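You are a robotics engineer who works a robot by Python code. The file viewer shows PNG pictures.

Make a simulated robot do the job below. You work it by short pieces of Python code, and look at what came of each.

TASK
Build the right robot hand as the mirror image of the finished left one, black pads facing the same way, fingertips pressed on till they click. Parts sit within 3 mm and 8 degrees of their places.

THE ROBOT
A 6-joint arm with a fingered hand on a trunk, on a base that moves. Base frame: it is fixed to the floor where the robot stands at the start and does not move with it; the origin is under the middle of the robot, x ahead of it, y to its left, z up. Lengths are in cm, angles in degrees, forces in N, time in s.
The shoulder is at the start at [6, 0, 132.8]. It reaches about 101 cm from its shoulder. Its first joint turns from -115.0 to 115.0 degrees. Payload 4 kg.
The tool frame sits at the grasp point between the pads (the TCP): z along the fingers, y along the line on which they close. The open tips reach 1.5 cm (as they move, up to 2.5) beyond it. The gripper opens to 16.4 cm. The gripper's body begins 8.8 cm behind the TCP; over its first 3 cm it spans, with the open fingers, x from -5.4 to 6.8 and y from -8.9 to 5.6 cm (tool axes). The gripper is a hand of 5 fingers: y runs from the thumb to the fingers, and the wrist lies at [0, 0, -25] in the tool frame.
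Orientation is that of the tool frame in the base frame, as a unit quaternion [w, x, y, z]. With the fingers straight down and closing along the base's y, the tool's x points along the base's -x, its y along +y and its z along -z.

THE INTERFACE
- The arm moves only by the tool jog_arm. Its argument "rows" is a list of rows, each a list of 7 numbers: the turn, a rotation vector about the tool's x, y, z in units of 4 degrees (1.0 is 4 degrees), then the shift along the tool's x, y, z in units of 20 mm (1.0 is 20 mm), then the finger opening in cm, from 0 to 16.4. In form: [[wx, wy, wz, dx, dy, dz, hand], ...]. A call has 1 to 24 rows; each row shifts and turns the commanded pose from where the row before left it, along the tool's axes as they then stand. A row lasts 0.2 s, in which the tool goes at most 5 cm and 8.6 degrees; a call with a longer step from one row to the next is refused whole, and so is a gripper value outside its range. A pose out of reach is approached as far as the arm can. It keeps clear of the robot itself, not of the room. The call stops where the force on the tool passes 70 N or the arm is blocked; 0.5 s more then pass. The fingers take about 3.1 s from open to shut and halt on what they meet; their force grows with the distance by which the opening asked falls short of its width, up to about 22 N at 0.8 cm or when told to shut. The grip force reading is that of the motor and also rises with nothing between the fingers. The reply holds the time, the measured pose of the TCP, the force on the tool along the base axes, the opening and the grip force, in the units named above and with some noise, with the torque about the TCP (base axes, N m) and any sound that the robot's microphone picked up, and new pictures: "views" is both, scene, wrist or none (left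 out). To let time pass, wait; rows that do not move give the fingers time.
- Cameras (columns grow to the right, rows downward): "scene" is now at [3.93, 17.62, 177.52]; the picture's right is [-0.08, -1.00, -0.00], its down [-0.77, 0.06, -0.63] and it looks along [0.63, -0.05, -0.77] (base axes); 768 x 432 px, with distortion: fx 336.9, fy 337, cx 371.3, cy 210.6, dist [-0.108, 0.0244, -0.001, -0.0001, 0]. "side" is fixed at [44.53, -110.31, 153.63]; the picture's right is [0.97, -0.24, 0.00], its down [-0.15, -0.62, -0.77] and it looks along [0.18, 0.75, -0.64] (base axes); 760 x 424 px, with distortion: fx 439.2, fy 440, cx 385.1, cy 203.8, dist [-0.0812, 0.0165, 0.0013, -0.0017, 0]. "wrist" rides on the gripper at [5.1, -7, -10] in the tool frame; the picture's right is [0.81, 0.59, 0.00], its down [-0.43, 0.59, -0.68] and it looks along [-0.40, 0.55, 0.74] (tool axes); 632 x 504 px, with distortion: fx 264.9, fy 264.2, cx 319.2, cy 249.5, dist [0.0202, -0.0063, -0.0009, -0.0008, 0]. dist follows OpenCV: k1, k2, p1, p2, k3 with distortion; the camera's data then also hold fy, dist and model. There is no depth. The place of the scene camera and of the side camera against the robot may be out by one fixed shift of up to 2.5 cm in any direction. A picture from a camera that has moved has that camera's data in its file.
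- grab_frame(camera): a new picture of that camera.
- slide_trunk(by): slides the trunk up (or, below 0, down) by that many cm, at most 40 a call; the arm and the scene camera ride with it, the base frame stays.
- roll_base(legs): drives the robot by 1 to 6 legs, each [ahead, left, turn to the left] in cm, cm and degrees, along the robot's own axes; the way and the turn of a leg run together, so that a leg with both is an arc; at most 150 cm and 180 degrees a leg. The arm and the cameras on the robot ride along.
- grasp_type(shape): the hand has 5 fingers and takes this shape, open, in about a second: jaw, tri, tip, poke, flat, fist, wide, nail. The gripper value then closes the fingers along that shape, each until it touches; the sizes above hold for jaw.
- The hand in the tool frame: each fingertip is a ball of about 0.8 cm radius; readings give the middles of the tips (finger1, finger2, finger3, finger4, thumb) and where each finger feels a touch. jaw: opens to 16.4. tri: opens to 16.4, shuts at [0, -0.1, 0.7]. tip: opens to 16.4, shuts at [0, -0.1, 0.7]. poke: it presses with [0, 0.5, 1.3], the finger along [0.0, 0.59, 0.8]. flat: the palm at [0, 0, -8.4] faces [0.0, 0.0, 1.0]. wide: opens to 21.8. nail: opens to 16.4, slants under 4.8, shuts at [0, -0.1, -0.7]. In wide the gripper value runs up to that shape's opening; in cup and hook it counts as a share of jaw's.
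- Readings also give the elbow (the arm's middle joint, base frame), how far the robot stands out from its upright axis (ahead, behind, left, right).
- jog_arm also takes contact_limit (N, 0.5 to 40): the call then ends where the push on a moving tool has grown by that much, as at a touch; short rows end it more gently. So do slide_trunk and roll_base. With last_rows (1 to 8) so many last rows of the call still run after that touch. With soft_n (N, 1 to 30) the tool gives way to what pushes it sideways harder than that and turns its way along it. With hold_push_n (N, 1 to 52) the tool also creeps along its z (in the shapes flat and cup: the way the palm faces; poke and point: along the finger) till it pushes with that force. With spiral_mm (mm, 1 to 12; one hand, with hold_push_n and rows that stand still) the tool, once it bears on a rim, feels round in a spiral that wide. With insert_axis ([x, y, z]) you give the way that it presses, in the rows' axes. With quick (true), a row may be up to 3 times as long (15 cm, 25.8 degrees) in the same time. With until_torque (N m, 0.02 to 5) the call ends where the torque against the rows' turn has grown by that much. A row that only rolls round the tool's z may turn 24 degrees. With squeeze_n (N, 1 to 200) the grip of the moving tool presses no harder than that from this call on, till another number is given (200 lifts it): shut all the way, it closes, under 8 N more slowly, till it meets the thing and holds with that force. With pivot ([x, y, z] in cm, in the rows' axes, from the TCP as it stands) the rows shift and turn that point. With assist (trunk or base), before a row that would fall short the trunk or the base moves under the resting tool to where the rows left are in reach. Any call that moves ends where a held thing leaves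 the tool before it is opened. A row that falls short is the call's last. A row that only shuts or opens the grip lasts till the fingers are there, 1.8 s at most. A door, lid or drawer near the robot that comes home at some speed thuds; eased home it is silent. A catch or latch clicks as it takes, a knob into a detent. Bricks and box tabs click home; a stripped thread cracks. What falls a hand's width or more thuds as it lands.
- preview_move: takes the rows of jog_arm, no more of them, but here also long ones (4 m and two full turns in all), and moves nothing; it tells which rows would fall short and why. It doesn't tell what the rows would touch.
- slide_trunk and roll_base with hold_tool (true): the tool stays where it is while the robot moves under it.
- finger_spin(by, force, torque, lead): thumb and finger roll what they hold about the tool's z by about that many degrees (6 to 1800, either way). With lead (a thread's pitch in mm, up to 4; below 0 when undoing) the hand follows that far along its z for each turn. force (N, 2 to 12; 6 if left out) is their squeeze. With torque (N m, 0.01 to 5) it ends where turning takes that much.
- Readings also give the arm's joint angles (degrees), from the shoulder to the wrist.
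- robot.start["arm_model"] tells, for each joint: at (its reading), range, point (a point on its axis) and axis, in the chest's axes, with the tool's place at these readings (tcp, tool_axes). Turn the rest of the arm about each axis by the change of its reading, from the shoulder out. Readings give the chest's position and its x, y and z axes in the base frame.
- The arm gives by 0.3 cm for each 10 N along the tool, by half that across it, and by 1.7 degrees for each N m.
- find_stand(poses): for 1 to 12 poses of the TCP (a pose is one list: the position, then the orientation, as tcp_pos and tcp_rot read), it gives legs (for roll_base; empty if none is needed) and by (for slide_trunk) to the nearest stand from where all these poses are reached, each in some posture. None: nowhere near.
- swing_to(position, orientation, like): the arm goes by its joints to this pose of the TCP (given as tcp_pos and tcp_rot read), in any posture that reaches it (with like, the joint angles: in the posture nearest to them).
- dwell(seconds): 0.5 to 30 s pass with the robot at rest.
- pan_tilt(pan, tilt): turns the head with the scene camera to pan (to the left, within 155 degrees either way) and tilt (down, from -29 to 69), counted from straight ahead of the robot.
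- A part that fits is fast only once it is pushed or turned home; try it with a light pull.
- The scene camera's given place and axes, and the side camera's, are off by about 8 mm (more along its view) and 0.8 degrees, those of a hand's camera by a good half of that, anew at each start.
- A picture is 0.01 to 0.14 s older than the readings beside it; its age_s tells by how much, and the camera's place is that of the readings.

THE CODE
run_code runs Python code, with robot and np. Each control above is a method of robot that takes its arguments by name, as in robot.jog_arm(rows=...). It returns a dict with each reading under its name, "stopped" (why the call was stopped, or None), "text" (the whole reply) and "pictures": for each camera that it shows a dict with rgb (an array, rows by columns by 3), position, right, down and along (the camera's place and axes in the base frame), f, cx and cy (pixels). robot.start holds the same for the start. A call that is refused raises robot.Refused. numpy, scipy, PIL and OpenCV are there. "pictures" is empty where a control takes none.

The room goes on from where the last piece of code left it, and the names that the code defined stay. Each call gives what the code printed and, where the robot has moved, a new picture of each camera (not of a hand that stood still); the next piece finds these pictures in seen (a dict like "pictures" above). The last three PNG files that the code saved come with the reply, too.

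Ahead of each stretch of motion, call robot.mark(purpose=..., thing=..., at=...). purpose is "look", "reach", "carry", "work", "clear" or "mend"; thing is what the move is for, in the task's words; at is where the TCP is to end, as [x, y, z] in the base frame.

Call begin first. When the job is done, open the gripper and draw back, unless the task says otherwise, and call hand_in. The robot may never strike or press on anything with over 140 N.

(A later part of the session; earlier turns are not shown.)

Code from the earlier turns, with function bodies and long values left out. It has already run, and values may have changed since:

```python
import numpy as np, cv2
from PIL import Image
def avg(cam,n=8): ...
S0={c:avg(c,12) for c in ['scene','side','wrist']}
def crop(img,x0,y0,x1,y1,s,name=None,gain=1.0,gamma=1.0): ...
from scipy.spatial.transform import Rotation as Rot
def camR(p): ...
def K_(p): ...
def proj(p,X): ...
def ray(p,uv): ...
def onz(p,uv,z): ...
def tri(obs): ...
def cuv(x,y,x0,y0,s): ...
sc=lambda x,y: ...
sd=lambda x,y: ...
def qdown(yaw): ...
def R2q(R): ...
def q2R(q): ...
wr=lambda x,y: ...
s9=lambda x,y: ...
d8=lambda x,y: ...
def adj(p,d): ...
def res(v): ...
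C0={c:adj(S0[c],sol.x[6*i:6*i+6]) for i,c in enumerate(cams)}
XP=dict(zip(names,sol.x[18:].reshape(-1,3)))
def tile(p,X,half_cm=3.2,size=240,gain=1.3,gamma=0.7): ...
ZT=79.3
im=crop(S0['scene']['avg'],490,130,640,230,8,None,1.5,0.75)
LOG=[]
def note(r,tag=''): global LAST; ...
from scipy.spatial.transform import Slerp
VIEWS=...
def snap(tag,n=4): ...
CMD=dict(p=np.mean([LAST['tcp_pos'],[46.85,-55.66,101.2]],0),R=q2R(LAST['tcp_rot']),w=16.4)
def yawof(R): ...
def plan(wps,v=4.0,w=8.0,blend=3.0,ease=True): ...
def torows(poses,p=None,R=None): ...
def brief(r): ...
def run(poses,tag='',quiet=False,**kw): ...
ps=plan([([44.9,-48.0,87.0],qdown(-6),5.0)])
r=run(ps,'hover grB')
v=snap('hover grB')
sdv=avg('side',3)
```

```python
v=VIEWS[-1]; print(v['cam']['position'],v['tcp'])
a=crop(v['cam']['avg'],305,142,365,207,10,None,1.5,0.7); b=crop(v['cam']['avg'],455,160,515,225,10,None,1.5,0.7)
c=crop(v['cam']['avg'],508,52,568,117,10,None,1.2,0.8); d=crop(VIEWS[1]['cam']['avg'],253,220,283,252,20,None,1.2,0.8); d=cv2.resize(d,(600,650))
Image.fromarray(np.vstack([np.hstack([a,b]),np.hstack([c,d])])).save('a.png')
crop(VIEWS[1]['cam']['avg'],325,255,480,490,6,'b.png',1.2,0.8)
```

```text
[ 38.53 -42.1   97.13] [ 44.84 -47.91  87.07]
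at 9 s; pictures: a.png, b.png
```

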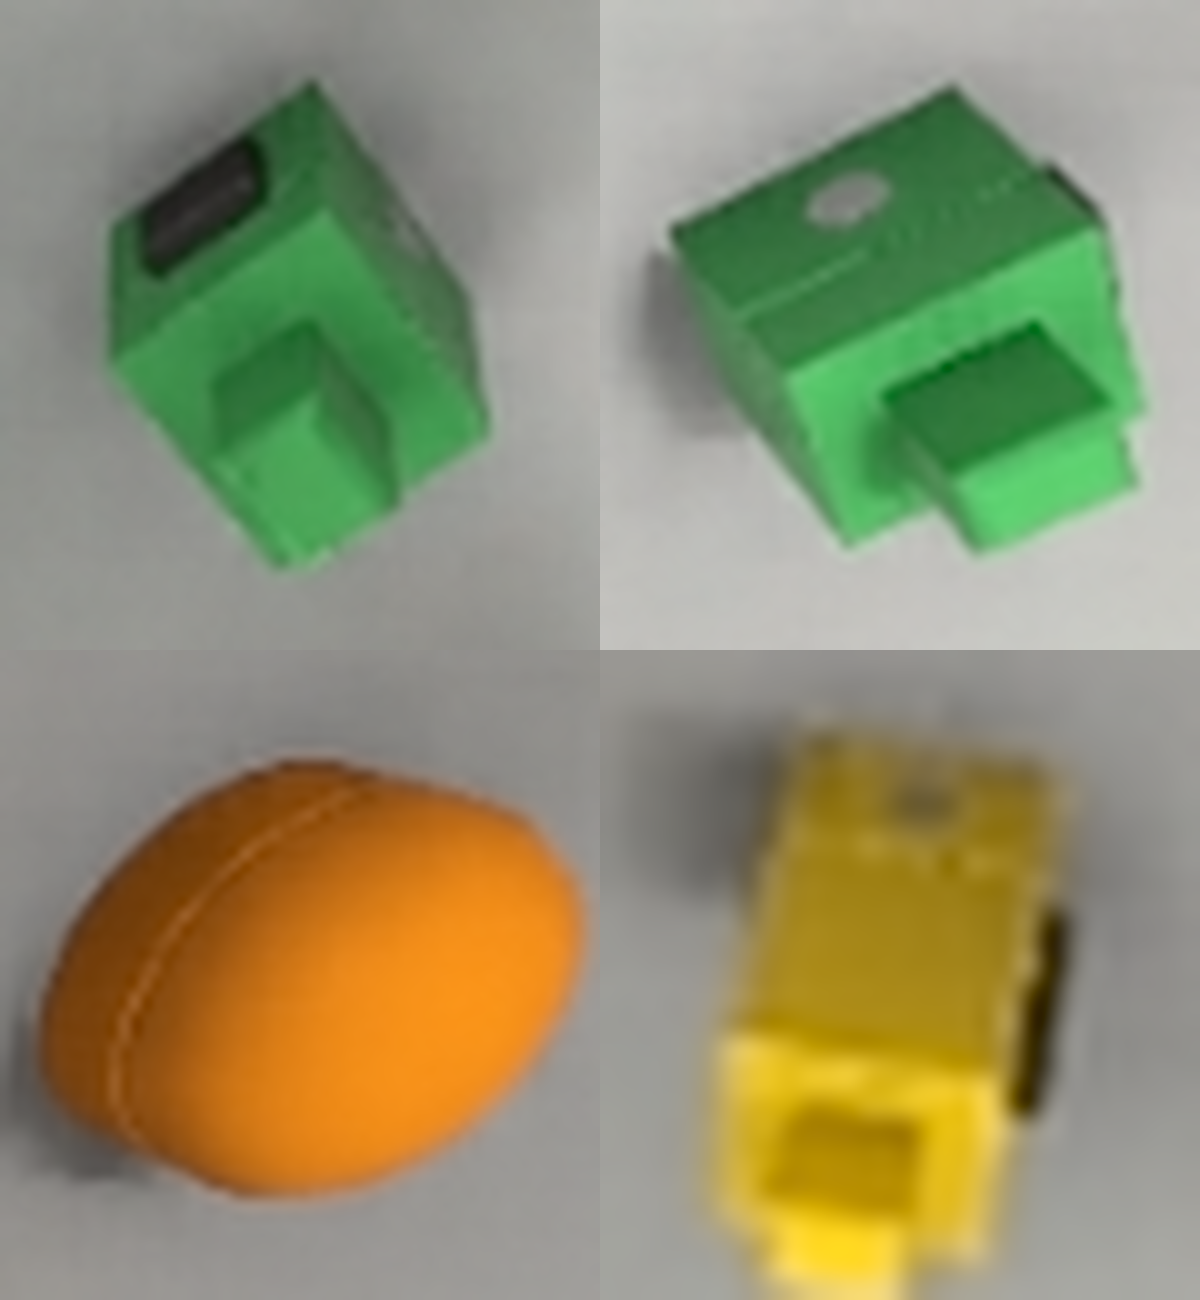

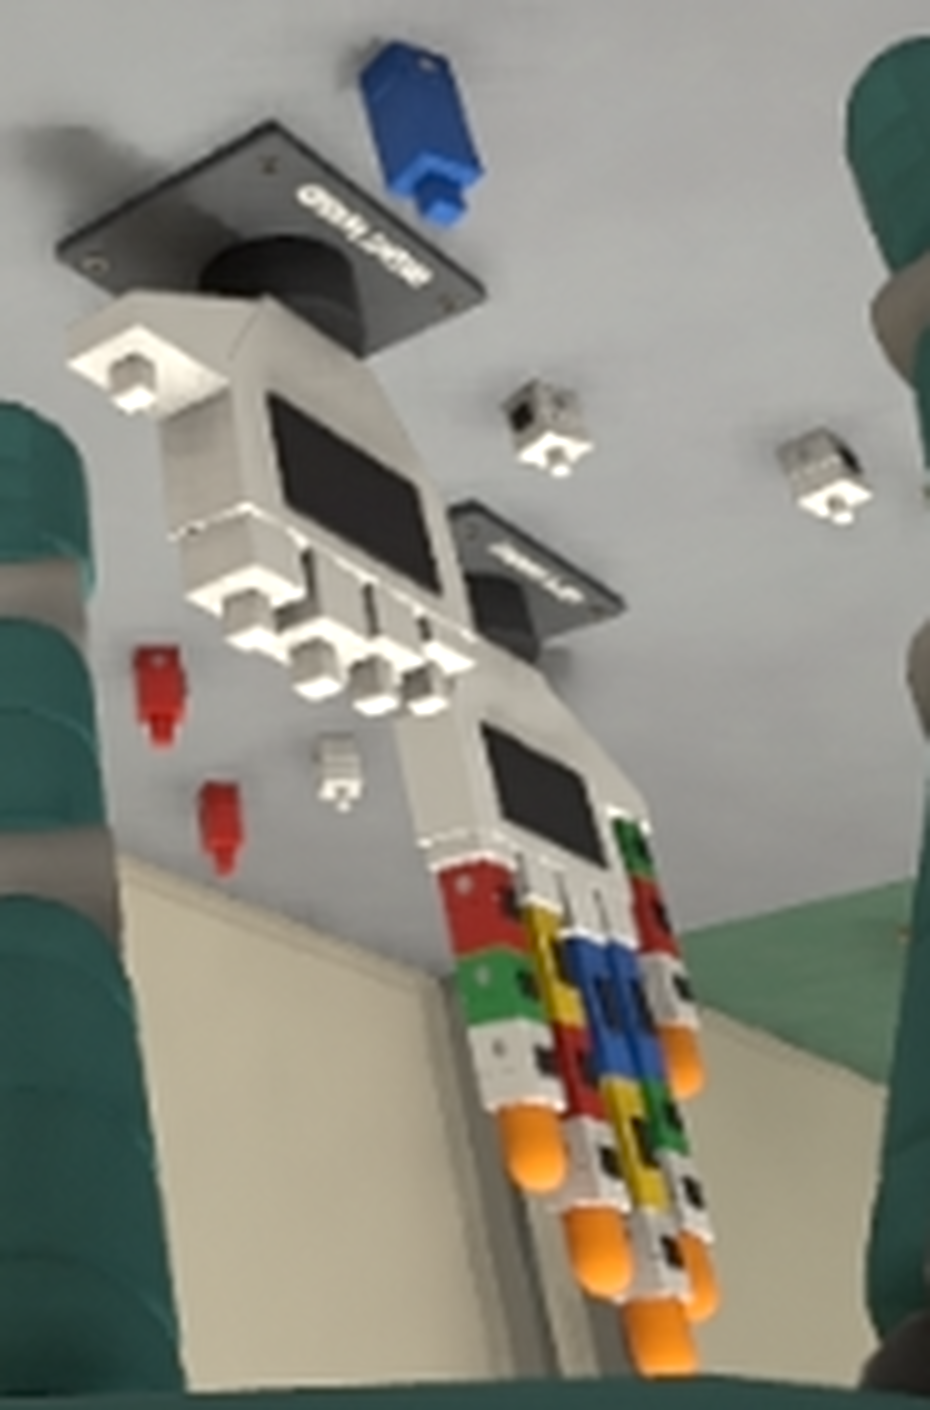

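```python
def cam_in_tool(v):
    p=dict(v['cam']); R=v['R']; p['position']=R.T@(p['position']-v['tcp'])
    for k in ['right','down','along']: p[k]=R.T@p[k]
    return p
for v in VIEWS: 
    p=cam_in_tool(v); print(np.round(p['position'],2),np.round(p['right'],4),np.round(p['along'],4))
def onplane(p,uv,n,c):
    d=ray(p,uv)[0]; t=(c-n@p['position'])/(n@d); return p['position']+t*d
def fing(p,ang,uvs,off):
    u=np.array([np.cos(np.radians(ang)),np.sin(np.radians(ang)),0]); n=np.array([-u[1],u[0],0]); s=np.sign(n@p['position'])
    for uv in uvs:
        X=onplane(p,uv,n,s*off); print('  r %.2f z %.2f'%(X@u,X[2]))
p=cam_in_tool(VIEWS[2]); print('f2 w5'); fing(p,54,[(491.5,338),(435.5,270)],0.85)
print('thumb w5'); fing(p,-90,[(198,174.5),(275,181)],0.85)
p1=cam_in_tool(VIEWS[1]); print('thumb open'); fing(p1,-90,[(124,138),(141,44)],0.85)
print('f2 open'); fing(p1,54,[(510,297)],0.85)
print('tips',proj(p,VIEWS[2]['tips']))
im=crop(VIEWS[2]['cam']['avg'],220,130,470,350,5,None,1.3,0.8)
for t in VIEWS[2]['tips'][[1,2,4]]:
    d=t-p['position']; d/=np.linalg.norm(d); a=np.cross(d,[0,0,1]); a/=np.linalg.norm(a); b=np.cross(d,a); th=np.linspace(0,6.283,50)[:,None]
    uv=(proj(p,t+0.8*(a*np.cos(th)+b*np.sin(th)))-[220,130]+0.5)*5-0.5
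    cv2.polylines(im,[np.int32(uv)],True,(255,255,0),1)
Image.fromarray(im).save('a.png')
```

```text
[ 4.86 -6.92 -9.95] [8.065e-01 5.911e-01 5.000e-04] [-0.4011  0.5466  0.7351]
[ 5.05 -6.98 -9.95] [ 0.8081  0.5891 -0.0012] [-0.3983  0.5478  0.7357]
[  5.1   -6.95 -10.02] [ 0.8103  0.586  -0.0019] [-0.3956  0.5492  0.7361]
f2 w5
  r 7.20 z -4.47
  r 5.84 z -1.06
thumb w5
  r 6.19 z -3.89
  r 3.93 z -0.78
thumb open
  r 7.65 z -4.64
  r 9.05 z -1.19
f2 open
  r 9.74 z -1.76
tips [[633.70609346 -57.29889022]
 [376.22545757 245.92817366]
 [318.12131695 274.87642673]
 [112.80110736 302.49686155]
 [276.1969872  185.20064891]]
at 9 s; pictures: a.png
```

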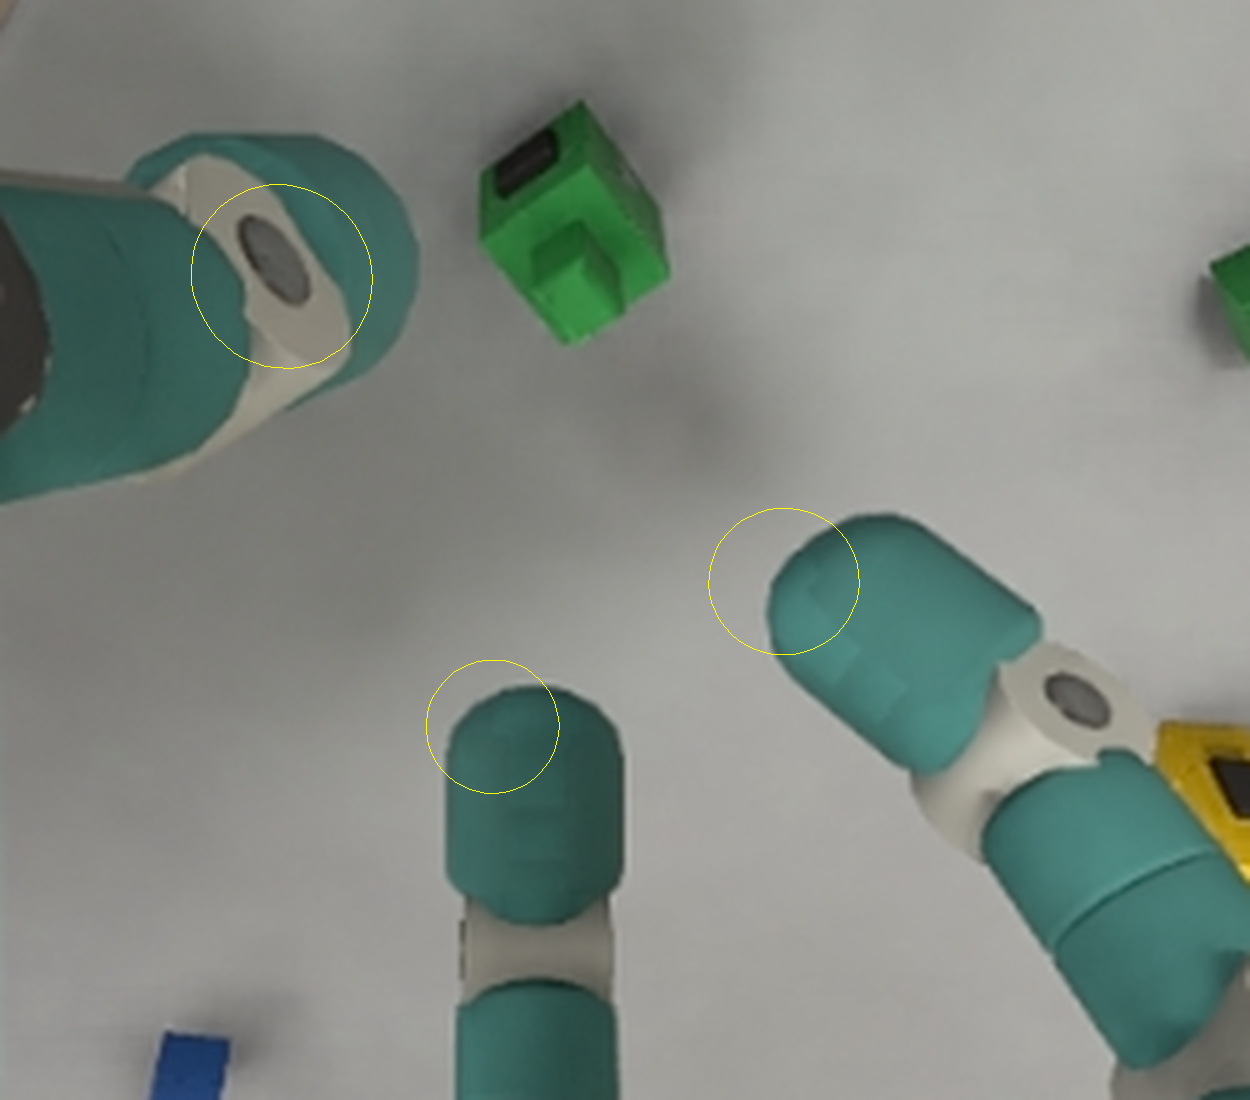

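```python
src=r'''
import numpy as np, cv2
from scipy.ndimage import map_coordinates, gaussian_filter
from scipy.spatial.transform import Rotation as Rot
from scipy.optimize import least_squares
from PIL import Image
def rv(w): return Rot.from_rotvec(np.radians(w)).as_matrix()
def rz(a):
    a=np.radians(a); c,s=np.cos(a),np.sin(a); return np.array([[c,-s,0],[s,c,0],[0,0,1.]])
CT0=np.array([5.07,-6.97,-9.98])
_r=np.array([0.809,0.5878,0.]); _a=np.array([-0.398,0.5478,0.7358]); _a/=np.linalg.norm(_a); _r-=_a*(_r@_a); _r/=np.linalg.norm(_r)
CR0=np.array([_r,np.cross(_a,_r),_a])   # tool->cam
def pj(I,C,Rc,X):
    c=(X-C)@Rc.T; x=c[:,0]/c[:,2]; y=c[:,1]/c[:,2]; k1,k2,p1,p2,k3=I['dist']; r2=x*x+y*y
    d=1+k1*r2+k2*r2*r2
    return np.c_[I['f']*(x*d+2*p1*x*y+p2*(r2+2*x*x))+I['cx'],I['fy']*(y*d+p1*(r2+2*y*y)+2*p2*x*y)+I['cy']]
def prims(kind,D):
    """list of (type, lo, hi) in the object's frame: +x = pad normal, z up, origin at the bottom middle"""
    B=lambda t,cx,cy,dx,dy,z0,z1:(t,np.array([cx-dx/2,cy-dy/2,z0]),np.array([cx+dx/2,cy+dy/2,z1]))
    if kind=='orange': return [B('dome',0,0,D['oD'],D['oD'],0,D['oH'])]
    if kind=='palm':
        o=[]
        for f in 'TIMRL':
            y=D['y'+f]; z=D['z'+f]
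            o.append(B('box',0,y,D['pD'],D['pW'],z,z+D['pH']))
            if f!='T': o.append(B('box',0,y,D['kD'],D['kW'],D['zP'],z))
        o.append(B('box',D['bD']/2+0.05,D['pdy'],0.1,D['pdW'],D['pdz0'],D['pdz1']))
        o.append(B('box',D['plx'],D['ply'],D['plD'],D['plW'],0,D['plH']))
        o.append(B('occ',0,0,D['bD'],11.2,5.5,D['zP']))
        o.append(B('occ',0,0,D['bD'],6,2.5,6))
        o.append(B('occ',0,0,4.6,4.6,0,3))
        o.append(B('occ',0,5.5,D['bD'],7.6,D['zT']-3.5,D['zT']))
        return o
    H=D['H'+kind]; o=[B('box',0,0,D['D'],D['W'],0,H)]
    if kind=='white': o.append(B('cyl',0,0,D['wD'],D['wD'],H,H+D['wH']))
    else: o.append(B('box',0,0,D['pD'],D['pW'],H,H+D['pH']))
    o.append(B('pad',D['D']/2+D['aT']/2,0,D['aT'],D['aW'],D['a0'+kind],D['a1'+kind]))
    return o
def box_samples(lo,hi,Cl,step):
    F=[];T=[]
    for ax in range(3):
        o=[k for k in range(3) if k!=ax]; L=hi[ax]-lo[ax]; n=int(L/step)
        if n<3: continue
        m=min(0.3,1.5*step/L); t=np.linspace(m,1-m,max(2,min(n-2,24)))
        for a in (0,1):
            for b in (0,1):
                va=Cl[o[0]]>hi[o[0]] if a else Cl[o[0]]<lo[o[0]]; vb=Cl[o[1]]>hi[o[1]] if b else Cl[o[1]]<lo[o[1]]
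                if not(va or vb): continue
                f=np.zeros((len(t),3)); f[:,ax]=t; f[:,o[0]]=a; f[:,o[1]]=b; F.append(f); d=np.zeros((len(t),3)); d[:,ax]=1; T.append(d)
    return (np.vstack(F),np.vstack(T)) if F else (np.zeros((0,3)),np.zeros((0,3)))
def rev_samples(tp,lo,hi,Cl,step,D):
    r=(hi[0]-lo[0])/2; c=(lo+hi)/2; H=hi[2]-lo[2]; P=[];T=[]
    v=Cl-np.array([c[0],c[1],lo[2]]); az=np.arctan2(v[1],v[0]); rho=np.hypot(v[0],v[1])
    def ring(z,a0,a1):
        for a in np.linspace(a0,a1,max(3,int(abs(a1-a0)*r/step))): P.append([r*np.cos(a),r*np.sin(a),z]); T.append([-np.sin(a),np.cos(a),0])
    h1=H-D['oR'] if tp=='dome' else H
    if rho>r*1.05:
        da=np.arccos(r/rho); ring(0,az-da*0.9,az+da*0.9)
        for s in (-1,1):
            for z in np.linspace(0.1*h1,0.9*h1,max(2,int(h1/step))): P.append([r*np.cos(az+s*da),r*np.sin(az+s*da),z]); T.append([0,0,1])
    if tp=='cyl': ring(H,0,6.1)
    else:
        sc=np.array([r,r,D['oR']]); u=(v-[0,0,h1])/sc; n=np.linalg.norm(u); e=u/n; a=np.cross(e,[0,0,1]); a/=np.linalg.norm(a); b=np.cross(e,a); q=np.sqrt(1-1/n**2)
        for t in np.linspace(0,6.283,max(8,int(6.283*r/step)),endpoint=False):
            x=e/n+q*(a*np.cos(t)+b*np.sin(t))
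            if x[2]>0: P.append(x*sc+[0,0,h1]); T.append((-a*np.sin(t)+b*np.cos(t))*sc)
    P=np.array(P,float)+[c[0],c[1],lo[2]]
    return (P-lo)/(hi-lo),np.array(T,float)
def hit_box(C,X,lo,hi):
    d=X-C; d[np.abs(d)<1e-9]=1e-9; t1=(lo-C)/d; t2=(hi-C)/d
    a=np.minimum(t1,t2).max(1); b=np.maximum(t1,t2).min(1); return (a<b)&(a<0.9995)&(b>0)
FANG=[-18,54,126,198,270]
def hand_caps(tips):
    """capsules (a,b,r) of the fingers in the tool frame"""
    caps=[]
    for ang,t in zip(FANG,tips):
        u=np.array([np.cos(np.radians(ang)),np.sin(np.radians(ang)),0]); r=np.hypot(t[0],t[1]); z=np.array([0,0,1.])
        rd=np.interp(r,[0.8,3.3,9,11.9],[2.3,4.5,9.2,10.9]); zd=np.interp(r,[0.8,3.3,9,11.9],[-0.7,-0.95,-1.3,-2.8])
        rp=np.interp(r,[0.8,3.3,9,11.9],[5.2,6.5,7.9,8.6]); zp=np.interp(r,[0.8,3.3,9,11.9],[-3.4,-4.0,-4.7,-5.4])
        pts=[u*4.6-z*9.2,u*rp+z*zp,u*rd+z*zd,u*r+z*t[2]]
        caps+=[(pts[0],pts[1],1.15),(pts[1],pts[2],1.05),(pts[2],pts[3],1.0)]
    return caps
def hit_caps(C,X,caps,margin):
    out=np.zeros(len(X),bool); d=X-C; L=np.linalg.norm(d,axis=1); e=d/L[:,None]
    for a,b,r in caps:
        for s in np.linspace(0,1,8):
            q=a+(b-a)*s-C; t=e@q; dist=np.sqrt(np.maximum(q@q-t*t,0)); out|=(dist<r+margin)&(t>0)&(t<L+0.3)
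    return out
class World:
    def __init__(s): s.P={}; s.kind={}; s.views={}
    def D(s,P=None):
        P=P or s.P; return {k[2:]:v[0] for k,v in P.items() if k[:2]=='d.'}
    def tool(s,vn,P=None):
        P=P or s.P; v=s.views[vn]; e=P['v.'+vn]; return v['p']+e[:3], rv(e[3:])@v['R']
    def cam(s,vn,P=None):
        P=P or s.P; v=s.views[vn]; p,R=s.tool(vn,P)
        if v['type']!='wrist': return p,R.T
        h=P['he']; return p+R@(CT0+h[:3]), rv(h[3:])@CR0@R.T
    def pose(s,on,vn=None,P=None):
        P=P or s.P; o=P['o.'+on]; R=rv([o[4],o[5],0])@rz(o[3]); t=o[:3].copy()
        if on.startswith('held'):
            p,Rt=s.tool(vn,P); F=np.diag([-1.,1,-1]); return p+Rt@F@t, Rt@F@R   # held: frame (-x_tool, y_tool, up)
        if on.startswith('@'):
            p,Rp=s.pose('palm',vn,P); return p+Rp@t,Rp@R
        return t+[0,0,P['zt'][0]],R
    def sample(s,vn,on,steppx=1.5,margin=0.25,skip=()):
        v=s.views[vn]; C,Rc=s.cam(vn); D=s.D(); t,R=s.pose(on,vn); Cl=R.T@(C-t); I=v['I']
        if ((t-C)@Rc[2])<0.3*np.linalg.norm(t-C): return None
        step=steppx*np.linalg.norm(Cl)/I['f']; F=[];T=[];B=[];X=[]
        for i,(tp,lo,hi) in enumerate(prims(s.kind[on],D)):
            if tp=='occ' or i in skip: continue
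            f,d=box_samples(lo,hi,Cl,step) if tp in('box','pad') else rev_samples(tp,lo,hi,Cl,step,D)
            if tp=='pad' and len(f):   # only the outline of the pad
                if Cl[0]<hi[0]: continue
                near=np.where(f[:,1]==1,Cl[1]>hi[1],np.where(f[:,1]==0,Cl[1]<lo[1],np.where(f[:,2]==1,Cl[2]>hi[2],Cl[2]<lo[2])))
                k=(f[:,0]==0)|~near; f,d=f[k],d[k]
            F.append(f);T.append(d);B.append(np.full(len(f),i));X.append(lo+f*(hi-lo))
        F,T,B,X=np.vstack(F),np.vstack(T),np.concatenate(B),np.vstack(X)
        if len(X)==0: return None
        Xw=X@R.T+t; Tw=T@R.T; ok=np.ones(len(X),bool)
        for o2 in v['objs']:
            t2,R2=s.pose(o2,vn)
            for i,(tp,lo,hi) in enumerate(prims(s.kind[o2],D)):
                if o2==on: g=-0.02 if tp!='occ' else 0.0
                else: g=0.04 if (on[0]=='@' or on=='palm') and (o2[0]=='@' or o2=='palm') else 1.5*step
                gg=np.array([g,g,min(g,-0.02) if o2[0]=='@' or o2=='palm' else g])
                if tp in('cyl','dome') and o2==on: gg=gg-np.array([1,1,0])*0.15*(hi[0]-lo[0])
                h=hit_box(R2.T@(C-t2),(Xw-t2)@R2,lo-gg,hi+gg)
                if o2==on: h&=(B!=i)
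                ok&=~h
        if v['type']=='wrist':
            p,Rt=s.tool(vn); ok&=~hit_caps(Rt.T@(C-p),(Xw-p)@Rt,hand_caps(v['tips']),margin)
        uv=pj(I,C,Rc,Xw); u2=pj(I,C,Rc,Xw+0.01*Tw)-uv; n=np.c_[-u2[:,1],u2[:,0]]; n/=np.linalg.norm(n,axis=1,keepdims=True)+1e-12
        h,w=v['img'].shape[:2]; ok&=(uv[:,0]>4)&(uv[:,0]<w-5)&(uv[:,1]>4)&(uv[:,1]<h-5)
        if v['type']=='wrist': ok&=uv[:,1]<480
        if ok.sum()<4: return None
        return dict(v=vn,o=on,F=F[ok],B=B[ok],uv=uv[ok],n=n[ok],X=Xw[ok])
    def grad(s,vn):
        v=s.views[vn]
        if 'gx' not in v:
            im=np.sqrt(np.maximum(v['img'],0)/255.)*255
            v['gx']=gaussian_filter(im,(0.65,0.65,0),order=(0,1,0)); v['gy']=gaussian_filter(im,(0.65,0.65,0),order=(1,0,0))
        return v['gx'],v['gy']
    def gn(s,vn,uv,n):
        gx,gy=s.grad(vn); sh=uv.shape[:-1]; m=uv.reshape(1,-1,2).astype(np.float32); N=m.shape[1]; pad=(-N)%1000
        m=np.concatenate([m,np.zeros((1,pad,2),np.float32)],1).reshape(-1,1000,2)
        a=cv2.remap(gx,m,None,cv2.INTER_CUBIC).reshape(-1,3)[:N].reshape(sh+(3,)); b=cv2.remap(gy,m,None,cv2.INTER_CUBIC).reshape(-1,3)[:N].reshape(sh+(3,))
        return np.linalg.norm(a*n[...,0:1]+b*n[...,1:2],axis=-1)
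    def measure(s,S,rad):
        o=np.arange(-rad,rad+1e-6,0.125); g=s.gn(S['v'],S['uv'][:,None]+o[None,:,None]*S['n'][:,None],S['n'][:,None])
        pk=np.zeros_like(g,bool); pk[:,1:-1]=(g[:,1:-1]>=g[:,:-2])&(g[:,1:-1]>g[:,2:])
        sc=np.where(pk,np.sqrt(g)*np.exp(-0.5*(o/(0.7*rad))**2),0); j=sc.argmax(1); i=np.arange(len(j)); gm=g[i,j]
        S['m']=S['uv']+o[j][:,None]*S['n']; S['w']=np.where((sc[i,j]>0)&(gm>3.5),np.minimum(gm/14,1),0); return S
    def resid(s,S,P,D=None):
        D=D or s.D(P); pr=prims(s.kind[S['o']],D); lo=np.array([x[1] for x in pr])[S['B']]; hi=np.array([x[2] for x in pr])[S['B']]
        t,R=s.pose(S['o'],S['v'],P); C,Rc=s.cam(S['v'],P)
        return ((pj(s.views[S['v']]['I'],C,Rc,(lo+S['F']*(hi-lo))@R.T+t)-S['m'])*S['n']).sum(1)
    def fit(s,pairs,free,rads=(3,2,1.5,1.2),sig=0.6,verbose=True,skip={},margin=0.25):
        """free: {param: (prior mean or None, sigma array; 0 = fixed)}"""
        idx=[]; mu=[]; sg=[]
        for k,(m,g) in free.items():
            g=np.broadcast_to(g,s.P[k].shape); m=s.P[k].copy() if m is None else np.broadcast_to(m,s.P[k].shape)
            for i in range(len(g)):
                if g[i]>0: idx.append((k,i)); mu.append(m[i]); sg.append(g[i])
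        mu=np.array(mu,float); sg=np.array(sg,float)
        for rad in rads:
            SS=[s.measure(S,rad) for S in (s.sample(v,o,skip=skip.get(o,()),margin=margin) for v,o in pairs) if S is not None]
            Js=[];r0=[]
            for S in SS:
                D=s.D(); r=s.resid(S,s.P,D); J=np.zeros((len(r),len(idx))); pr0=None
                for j,(k,i) in enumerate(idx):
                    if k[:2]=='v.' and k[2:]!=S['v']: continue
                    if k[:2]=='o.' and k[2:]!=S['o'] and not(k=='o.palm' and S['o'][0]=='@'): continue
                    s.P[k][i]+=1e-4; J[:,j]=(s.resid(S,s.P,None if k[:2]=='d.' else D)-r)/1e-4; s.P[k][i]-=1e-4
                Js.append(J); r0.append(r)
            J=np.vstack(Js); r0=np.concatenate(r0); w0=np.concatenate([S['w']*s.views[S['v']].get('wt',1.) for S in SS]); x=np.array([s.P[k][i] for k,i in idx]); dx=np.zeros(len(x))
            for it in range(8):
                r=r0+J@dx; w=w0/(1+(r/(0.3*rad))**2)/sig**2
                A=J.T@(J*w[:,None])+np.diag(1/sg**2); dx=np.linalg.solve(A,-J.T@(w*r0)-(x-mu)/sg**2)
            for (k,i),d in zip(idx,dx): s.P[k][i]+=d
        sd=np.sqrt(np.diag(np.linalg.inv(A))); s.sd={}
        for (k,i),d in zip(idx,sd): s.sd.setdefault(k,np.zeros(len(s.P[k])))[i]=d
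        s.last=[]
        for S in SS:
            r=s.resid(S,s.P); g=S['w']>0; s.last.append((S['v'],S['o'],len(r),round(float((g&(np.abs(r)<0.6)).mean()),2),round(float(np.median(np.abs(r[g]))) if g.any() else 9,2)))
        if verbose:
            for l in s.last: print('  ',l)
        return s.last
    def coarse(s,vn,on,rng=0.8,yaws=(0,),st=0.08):
        best=(-1,None); o0=s.P['o.'+on].copy(); C,Rc=s.cam(vn); I=s.views[vn]['I']; g=np.arange(-rng,rng+1e-6,st); G=np.array([[a,b,0] for a in g for b in g]); sc_=[]
        for y in yaws:
            s.P['o.'+on][:]=o0; s.P['o.'+on][3]+=y; S=s.sample(vn,on)
            if S is None: continue
            t0,_=s.pose(on,vn); M=np.zeros((3,3))
            for k in range(2):
                s.P['o.'+on][k]+=1; M[k]=s.pose(on,vn)[0]-t0; s.P['o.'+on][k]-=1
            uv=pj(I,C,Rc,(S['X'][None]+(G@M)[:,None]).reshape(-1,3)).reshape(len(G),-1,2)
            sc=np.sqrt(np.minimum(s.gn(vn,uv,S['n'][None]),30)).mean(1); j=sc.argmax(); sc_.append(round(float(sc[j]),2))
            if sc[j]>best[0]: best=(sc[j],o0+np.r_[G[j],y,0,0])
        s.P['o.'+on][:]=o0 if best[1] is None else best[1]; return best[0],sc_
    def show(s,vn,ons,size=420,half=None,centre=None,gain=1.25,gamma=0.75,draw=True):
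        v=s.views[vn]; SS=[S for S in (s.sample(vn,o,steppx=1.0) for o in ons) if S is not None]
        U=np.vstack([S['uv'] for S in SS]) if SS else np.array([[316,252.]]); c=(U.max(0)+U.min(0))/2 if centre is None else np.array(centre,float); half=half or (U.max(0)-U.min(0)).max()/2*1.25+4; k=2*half/size
        M=np.array([[k,0,c[0]-half],[0,k,c[1]-half]]); im=cv2.warpAffine(v['img'],M,(size,size),flags=cv2.INTER_CUBIC|cv2.WARP_INVERSE_MAP)
        im=(255*np.clip(im*gain/255,0,1)**gamma).astype(np.uint8)
        if draw and SS:
            for u in (U-c+half)/k: cv2.circle(im,(int(round(u[0])),int(round(u[1]))),1,(255,0,255),-1)
        cv2.putText(im,vn+' '+ons[0],(3,14),0,0.5,(0,255,255),1); return im
'''
open('vis.py','w').write(src); exec(src)
Wd=World()
dims=dict(D=2.1,W=1.8,Hgreen=2.0,Hred=2.7,Hyellow=3.4,Hblue=4.1,Hwhite=2.2,pD=1.0,pW=0.8,pH=0.9,wD=0.6,wH=0.5,aT=0.15,aW=1.0,oD=1.8,oH=2.1,oR=0.9,
 yT=8.1,yI=4.125,yM=1.375,yR=-1.375,yL=-4.125,zT=8.0,zI=13.0,zM=13.4,zR=13.05,zL=12.4,zP=11.7,kD=2.5,kW=2.2,bD=2.8,pdy=0,pdW=7.5,pdz0=6,pdz1=10,plx=0,ply=0,plD=9,plW=12,plH=0.4)
for k,h in dict(green=2.0,red=2.7,yellow=3.4,blue=4.1,white=2.2).items(): dims['a0'+k]=h*0.28; dims['a1'+k]=h*0.72
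for k,x in dims.items(): Wd.P['d.'+k]=np.array([float(x)])
Wd.P['he']=np.zeros(6); Wd.P['zt']=np.array([79.3])
KIND={'bl':'blue','ye':'yellow','re':'red','gr':'green','wh':'white','or':'orange'}
PAD=dict(blueA=118,blueB=-59,yelA=185,yelB=130,redA=50,redB=145,redC=-95,grA=85,grB=174,grC=155,whiteA=60,whiteB=198,whiteC=-60,whiteD=55,whiteE=102,orA=0,orB=0,orC=0,orD=0,orE=0)
for k,a in PAD.items(): Wd.P['o.'+k]=np.array([XP[k][0],XP[k][1],0,a,0,0.]); Wd.kind[k]=KIND[k[:2]]
Wd.P['o.palm']=np.array([58.9,-21.78,0,188.5,0,0]); Wd.kind['palm']='palm'
PRESENT=list(PAD)+['palm']
def addview(name,v,objs=None):
    p=v['cam']; Rc=camR(p); R1=Rc.T@CR0; p1=p['position']-R1@CT0
    Rm=Rot.from_matrix([R1,v['R']]).mean().as_matrix()
    Wd.views[name]=dict(type='wrist',p=(p1+v['tcp'])/2,R=Rm,pc=p1,Rcam=R1,tcp=v['tcp'],Rtcp=v['R'],I=p,img=p['avg'].astype(np.float32),tips=np.array(v['tips']),objs=list(objs or PRESENT),cmd=v.get('cmd'))
    Wd.P['v.'+name]=np.zeros(6)
for n,v in zip(['w0','w1','w2'],VIEWS): addview(n,v)
def sheet(ims,name,cols=3):
    while len(ims)%cols: ims=ims+[np.zeros_like(ims[0])]
    Image.fromarray(np.vstack([np.hstack(ims[i:i+cols]) for i in range(0,len(ims),cols)])).save(name)
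sheet([Wd.show(v,[o]) for v,o in [('w2','grB'),('w2','grA'),('w2','orA'),('w1','grB'),('w1','palm'),('w0','palm'),('w1','blueA'),('w1','yelB'),('w2','blueB')]],'a.png')
```

```text
at 9 s; pictures: a.png
```

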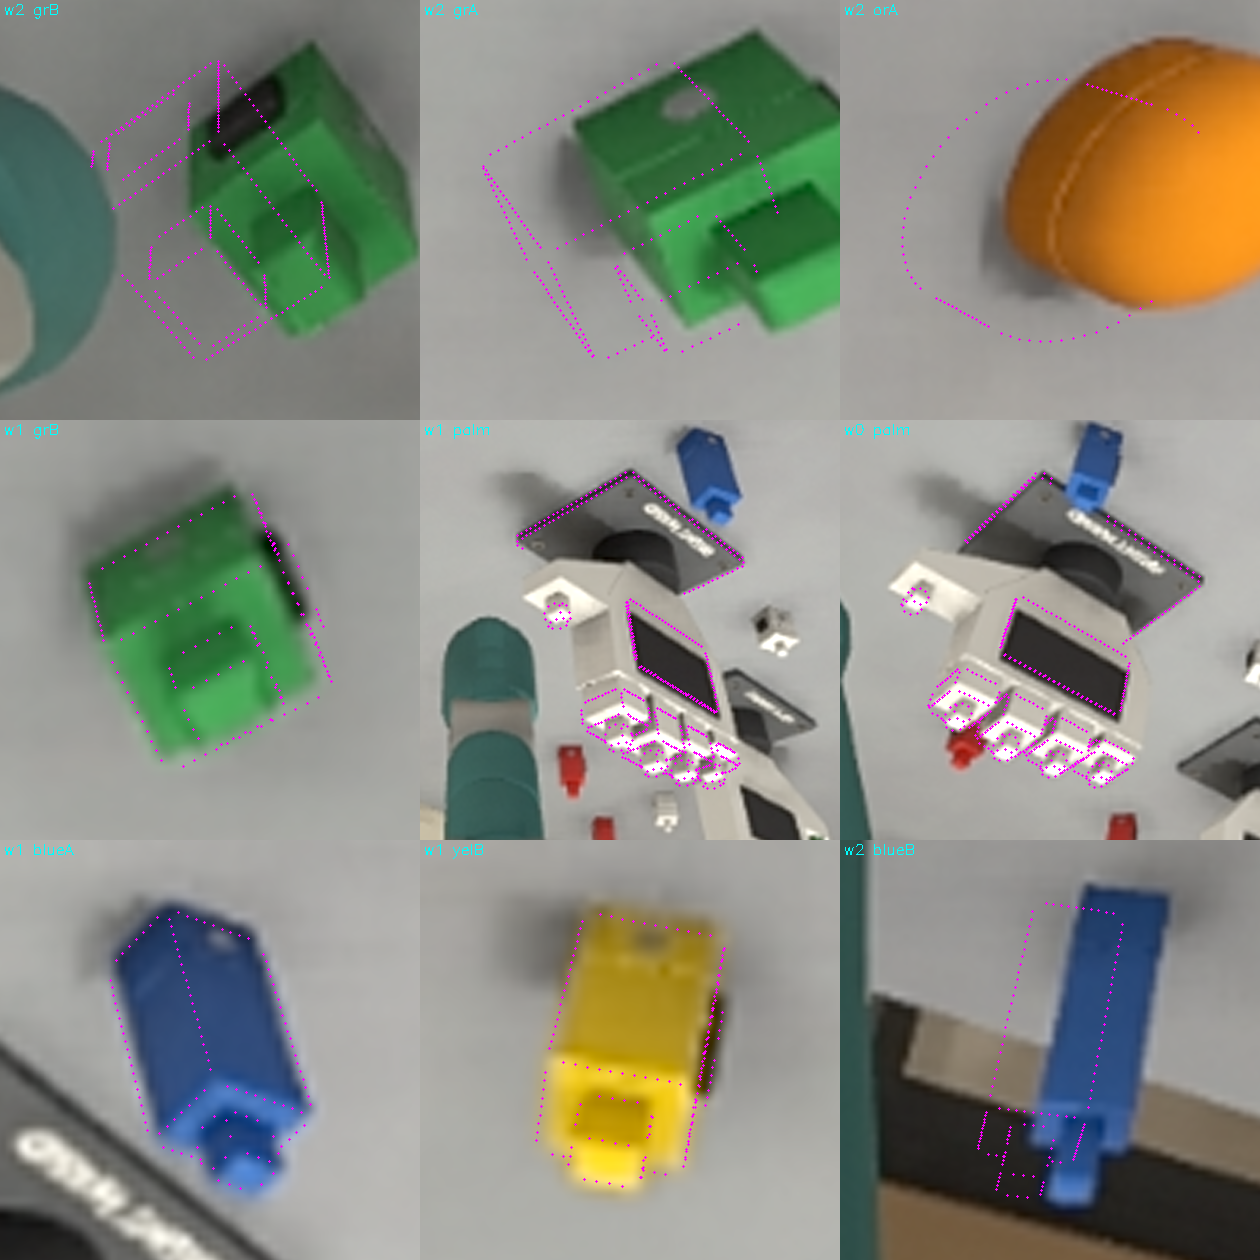

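```python
c10=lambda x,y:cuv(x,y,305,142,10); c11=lambda x,y:cuv(x-600,y,455,160,10)
def lp(on,l):
    t,R=Wd.pose(on); return t+R@np.array(l,float)
cs=[('grB',[1.05,0.9,2],c10(110,360)),('grB',[1.05,-0.9,2],c10(327,210)),('grB',[-1.05,-0.9,2],c10(490,435)),('grB',[1.05,-0.9,0],c10(312,78)),
('grA',[-1.05,0.9,2],c11(790,373)),('grA',[1.05,0.9,2],c11(1103,222)),('grA',[-1.05,0.9,0],c11(668,230)),('grA',[-1.05,-0.9,2],c11(848,548)),
('blueB',[-1.05,0,0],(258.3,337.3)),('orD',[0,0,1],(424.3,377)),('orE',[0,0,1],(434.5,402))]
def f(x):
    Wd.P['v.w2'][:]=x; C,Rc=Wd.cam('w2')
    return np.r_[(pj(Wd.views['w2']['I'],C,Rc,np.array([lp(o,l) for o,l,u in cs]))-np.array([u for o,l,u in cs])).ravel(),x[3:]/0.5]
s_=least_squares(f,np.zeros(6)); print(np.round(s_.x,2),np.round(s_.fun,1))
pairs=[('w2',o) for o in ['grB','grA','orA','blueB','orD','orE','yelB']]+[('w1',o) for o in ['grB','grA','orA','blueA','yelB','palm','grC','whiteB','whiteC','redA','redB','whiteA']]+[('w0',o) for o in ['grB','grA','orA','blueA','yelA','palm','whiteB','whiteC','redB']]
def freeset(pairs,vs=(0.06,0.08),dim_sig=0.3,he=True):
    fr={}
    for v,o in pairs:
        fr['v.'+v]=(np.zeros(6),np.r_[[vs[0]]*3,[vs[1]]*3])
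        fr['o.'+o]=(None,[1,1,0,0 if Wd.kind[o]=='orange' else 20,0,0])
    if dim_sig:
        for k in dims: fr['d.'+k]=(np.array([dims[k]]),dim_sig)
    if he: fr['he']=(np.zeros(6),[0.5]*3+[0.5]*3); fr['zt']=(None,1.)
    return fr
fr=freeset(pairs,vs=(1,0.5),he=False); fr['v.w1']=(None,0)
Wd.fit(pairs,fr,rads=(3,3,2,2,1.5),verbose=False)
fr=freeset(pairs); Wd.fit(pairs,fr,rads=(2,1.5,1.2,1.2))
print('he',np.round(Wd.P['he'],2),np.round(Wd.sd['he'],2),'zt',Wd.P['zt'])
for v in ['w0','w1','w2']: print(v,np.round(Wd.P['v.'+v],2))
print({k:round(float(x),2) for k,x in Wd.D().items()})
for o in PRESENT: print(o,np.round(Wd.P['o.'+o][[0,1,3]],2),end='; ')
sheet([Wd.show(v,[o]) for v,o in [('w2','grB'),('w2','grA'),('w2','orA'),('w1','whiteC'),('w1','palm'),('w0','palm'),('w1','blueA'),('w1','yelB'),('w2','blueB')]],'a.png')
```

```text
[-0.62 -0.97  0.14  0.36 -0.53 -0.01] [-1.2 -0.8  0.2 -1.6  1.3  0.4 -0.  -1.1 -1.3  1.4  0.5 -0.4 -0.7  1.5
  0.1  0.9  1.4  0.5  0.1 -0.1  0.5 -0.4  0.7 -1.1 -0. ]
   ('w2', 'grB', 197, 0.89, 0.1)
   ('w2', 'grA', 142, 0.92, 0.09)
   ('w2', 'orA', 62, 1.0, 0.18)
   ('w2', 'blueB', 37, 1.0, 0.08)
   ('w2', 'orD', 28, 0.96, 0.2)
   ('w2', 'orE', 22, 1.0, 0.3)
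   ('w2', 'yelB', 4, 0.75, 0.19)
   ('w1', 'grB', 84, 0.94, 0.15)
   ('w1', 'grA', 66, 0.86, 0.07)
   ('w1', 'orA', 31, 1.0, 0.19)
   ('w1', 'blueA', 74, 0.82, 0.11)
   ('w1', 'yelB', 66, 0.74, 0.19)
   ('w1', 'palm', 344, 0.78, 0.18)
   ('w1', 'whiteB', 29, 0.86, 0.31)
   ('w1', 'whiteC', 35, 0.89, 0.2)
   ('w1', 'redA', 17, 0.82, 0.15)
   ('w1', 'redB', 14, 0.93, 0.23)
   ('w1', 'whiteA', 27, 0.74, 0.15)
   ('w0', 'grB', 39, 0.87, 0.08)
   ('w0', 'grA', 10, 0.9, 0.07)
   ('w0', 'orA', 28, 1.0, 0.21)
   ('w0', 'blueA', 66, 0.85, 0.17)
   ('w0', 'yelA', 29, 0.86, 0.18)
   ('w0', 'palm', 295, 0.85, 0.09)
   ('w0', 'whiteB', 34, 0.91, 0.17)
   ('w0', 'whiteC', 34, 0.85, 0.22)
   ('w0', 'redB', 18, 0.83, 0.25)
he [-0.73  0.16 -0.03 -0.02 -0.12  0.  ] [0.07 0.07 0.45 0.1  0.14 0.15] zt [79.13444434]
w0 [ 0.01 -0.03 -0.03 -0.05  0.   -0.02]
w1 [-0.04  0.04  0.03  0.03  0.05  0.03]
w2 [-0.01 -0.03  0.01 -0.05 -0.02 -0.  ]
{'D': 1.96, 'W': 1.75, 'Hgreen': 2.03, 'Hred': 2.56, 'Hyellow': 3.49, 'Hblue': 4.28, 'Hwhite': 2.16, 'pD': 0.98, 'pW': 0.76, 'pH': 1.1, 'wD': 0.57, 'wH': 0.78, 'aT': 0.21, 'aW': 0.95, 'oD': 1.85, 'oH': 2.06, 'oR': 0.9, 'yT': 7.96, 'yI': 4.18, 'yM': 1.43, 'yR': -1.38, 'yL': -4.03, 'zT': 7.95, 'zI': 13.17, 'zM': 13.57, 'zR': 12.77, 'zL': 12.42, 'zP': 11.32, 'kD': 2.34, 'kW': 2.14, 'bD': 2.64, 'pdy': 0.01, 'pdW': 7.47, 'pdz0': 5.96, 'pdz1': 10.56, 'plx': -0.1, 'ply': -0.1, 'plD': 9.14, 'plW': 12.15, 'plH': 0.03, 'a0green': 0.61, 'a1green': 1.38, 'a0red': 0.76, 'a1red': 1.94, 'a0yellow': 0.95, 'a1yellow': 2.45, 'a0blue': 1.15, 'a1blue': 2.95, 'a0white': 0.62, 'a1white': 1.58}
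blueA [ 51.77 -27.67 119.15]; blueB [ 57.59 -70.97 -55.16]; yelA [ 44.63   6.8  180.18]; yelB [ 63.45 -46.36 130.15]; redA [83.58 16.75 54.31]; redB [ 77.79   1.23 145.73]; redC [ 76.7  -15.13 -95.  ]; grA [ 53.81 -40.66  83.08]; grB [ 45.56 -47.81 175.16]; grC [ 88.8  -34.42 144.83]; whiteA [75.98 15.26 56.2 ]; whiteB [ 48.35   0.45 189.21]; whiteC [ 55.4   -8.67 -58.66]; whiteD [ 85.46 -54.03  55.  ]; whiteE [ 99.11 -51.63 102.  ]; orA [ 49.18 -36.07   0.  ]; orB [ 82.44 -46.94   0.  ]; orC [ 90.42 -47.92   0.  ]; orD [ 80.67 -59.06   0.  ]; orE [ 91.76 -62.75   0.  ]; palm [ 59.43 -21.53 188.35];
at 9 s; pictures: a.png
```

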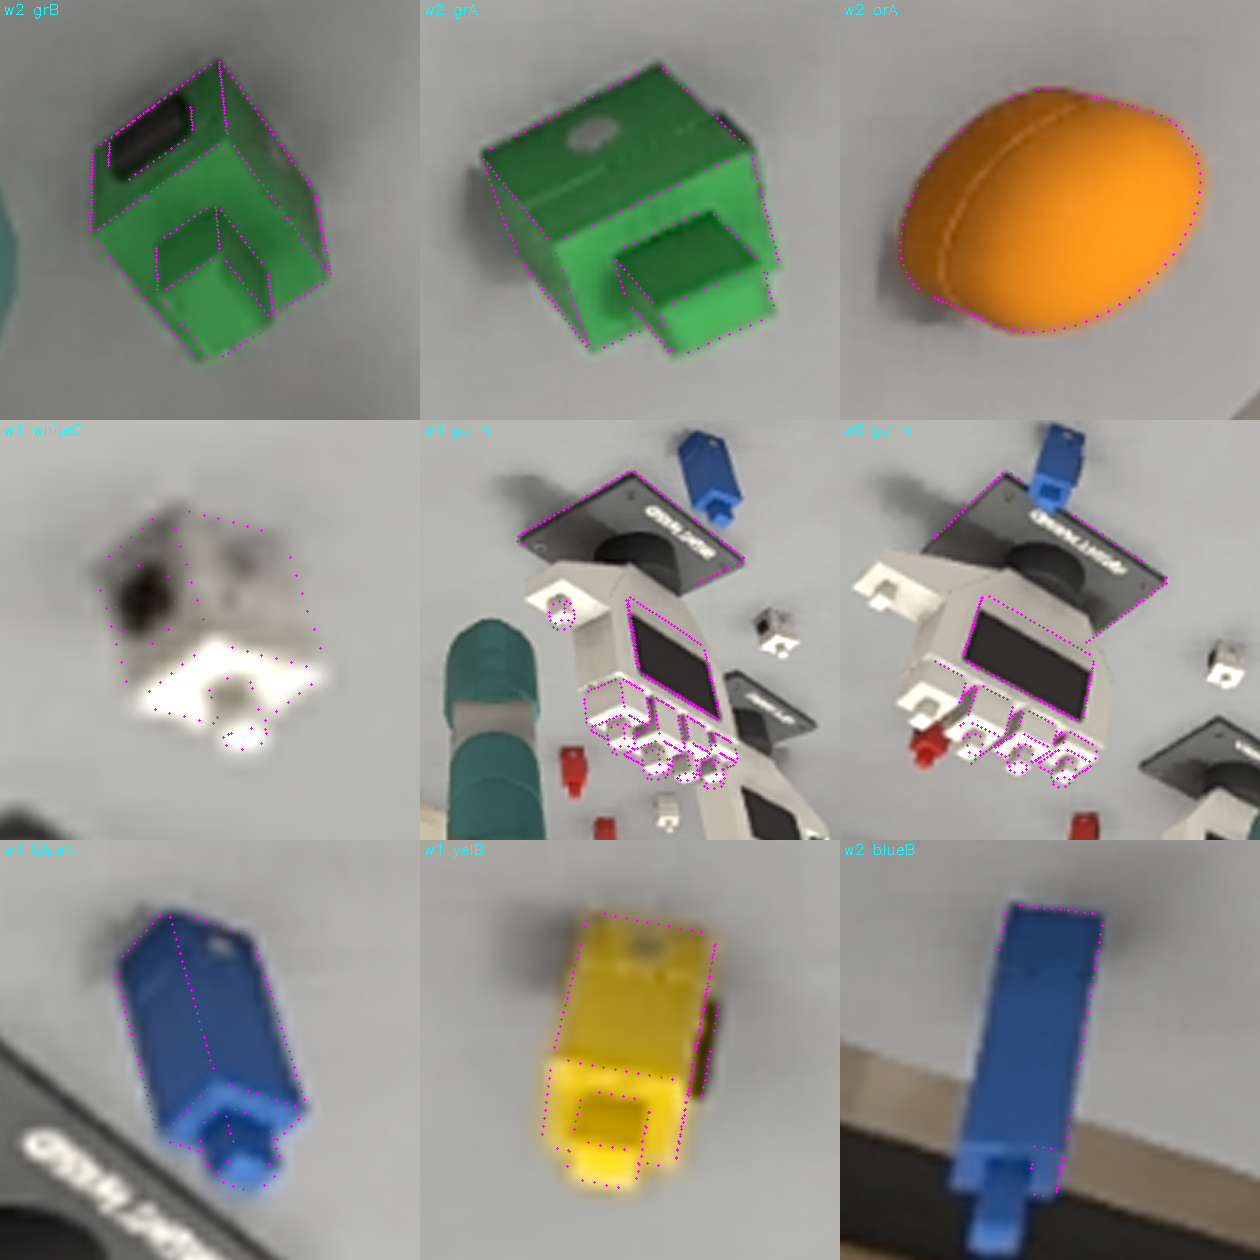

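```python
def toolcam():
    p=dict(VIEWS[0]['cam']); h=Wd.P['he']; p['position']=CT0+h[:3]; p['right'],p['down'],p['along']=rv(h[3:])@CR0; return p
p=toolcam()
print('f2 w5'); fing(p,54,[(491.5,338),(435.5,270)],0.75)
print('thumb w5'); fing(p,-90,[(198,174.5),(275,181)],0.75)
print('thumb open'); fing(p,-90,[(124,138),(141,44)],0.75)
print('f2 open'); fing(p,54,[(510,297)],0.75)
def tipsover(img,tips,box,s,name):
    p=toolcam(); im=crop(img,*box,s,None,1.3,0.8)
    for t in np.array(tips)[[1,2,4]]:
        d=t-p['position']; d/=np.linalg.norm(d); a=np.cross(d,[0,0,1]); a/=np.linalg.norm(a); b=np.cross(d,a); th=np.linspace(0,6.283,50)[:,None]
        for r_ in (0.8,):
            uv=(proj(p,t+r_*(a*np.cos(th)+b*np.sin(th)))-box[:2]+0.5)*s-0.5
            cv2.polylines(im,[np.int32(uv)],True,(255,255,0),1)
    Image.fromarray(im).save(name)
tipsover(VIEWS[2]['cam']['avg'],VIEWS[2]['tips'],(220,130,470,350),4,'a.png')
tipsover(VIEWS[1]['cam']['avg'],VIEWS[1]['tips'],(60,0,560,400),2,'b.png')
```

```text
f2 w5
  r 6.06 z -4.90
  r 4.81 z -1.78
thumb w5
  r 6.17 z -4.82
  r 4.26 z -2.19
thumb open
  r 7.37 z -5.46
  r 8.57 z -2.51
f2 open
  r 8.58 z -2.40
at 9 s; pictures: a.png, b.png
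```

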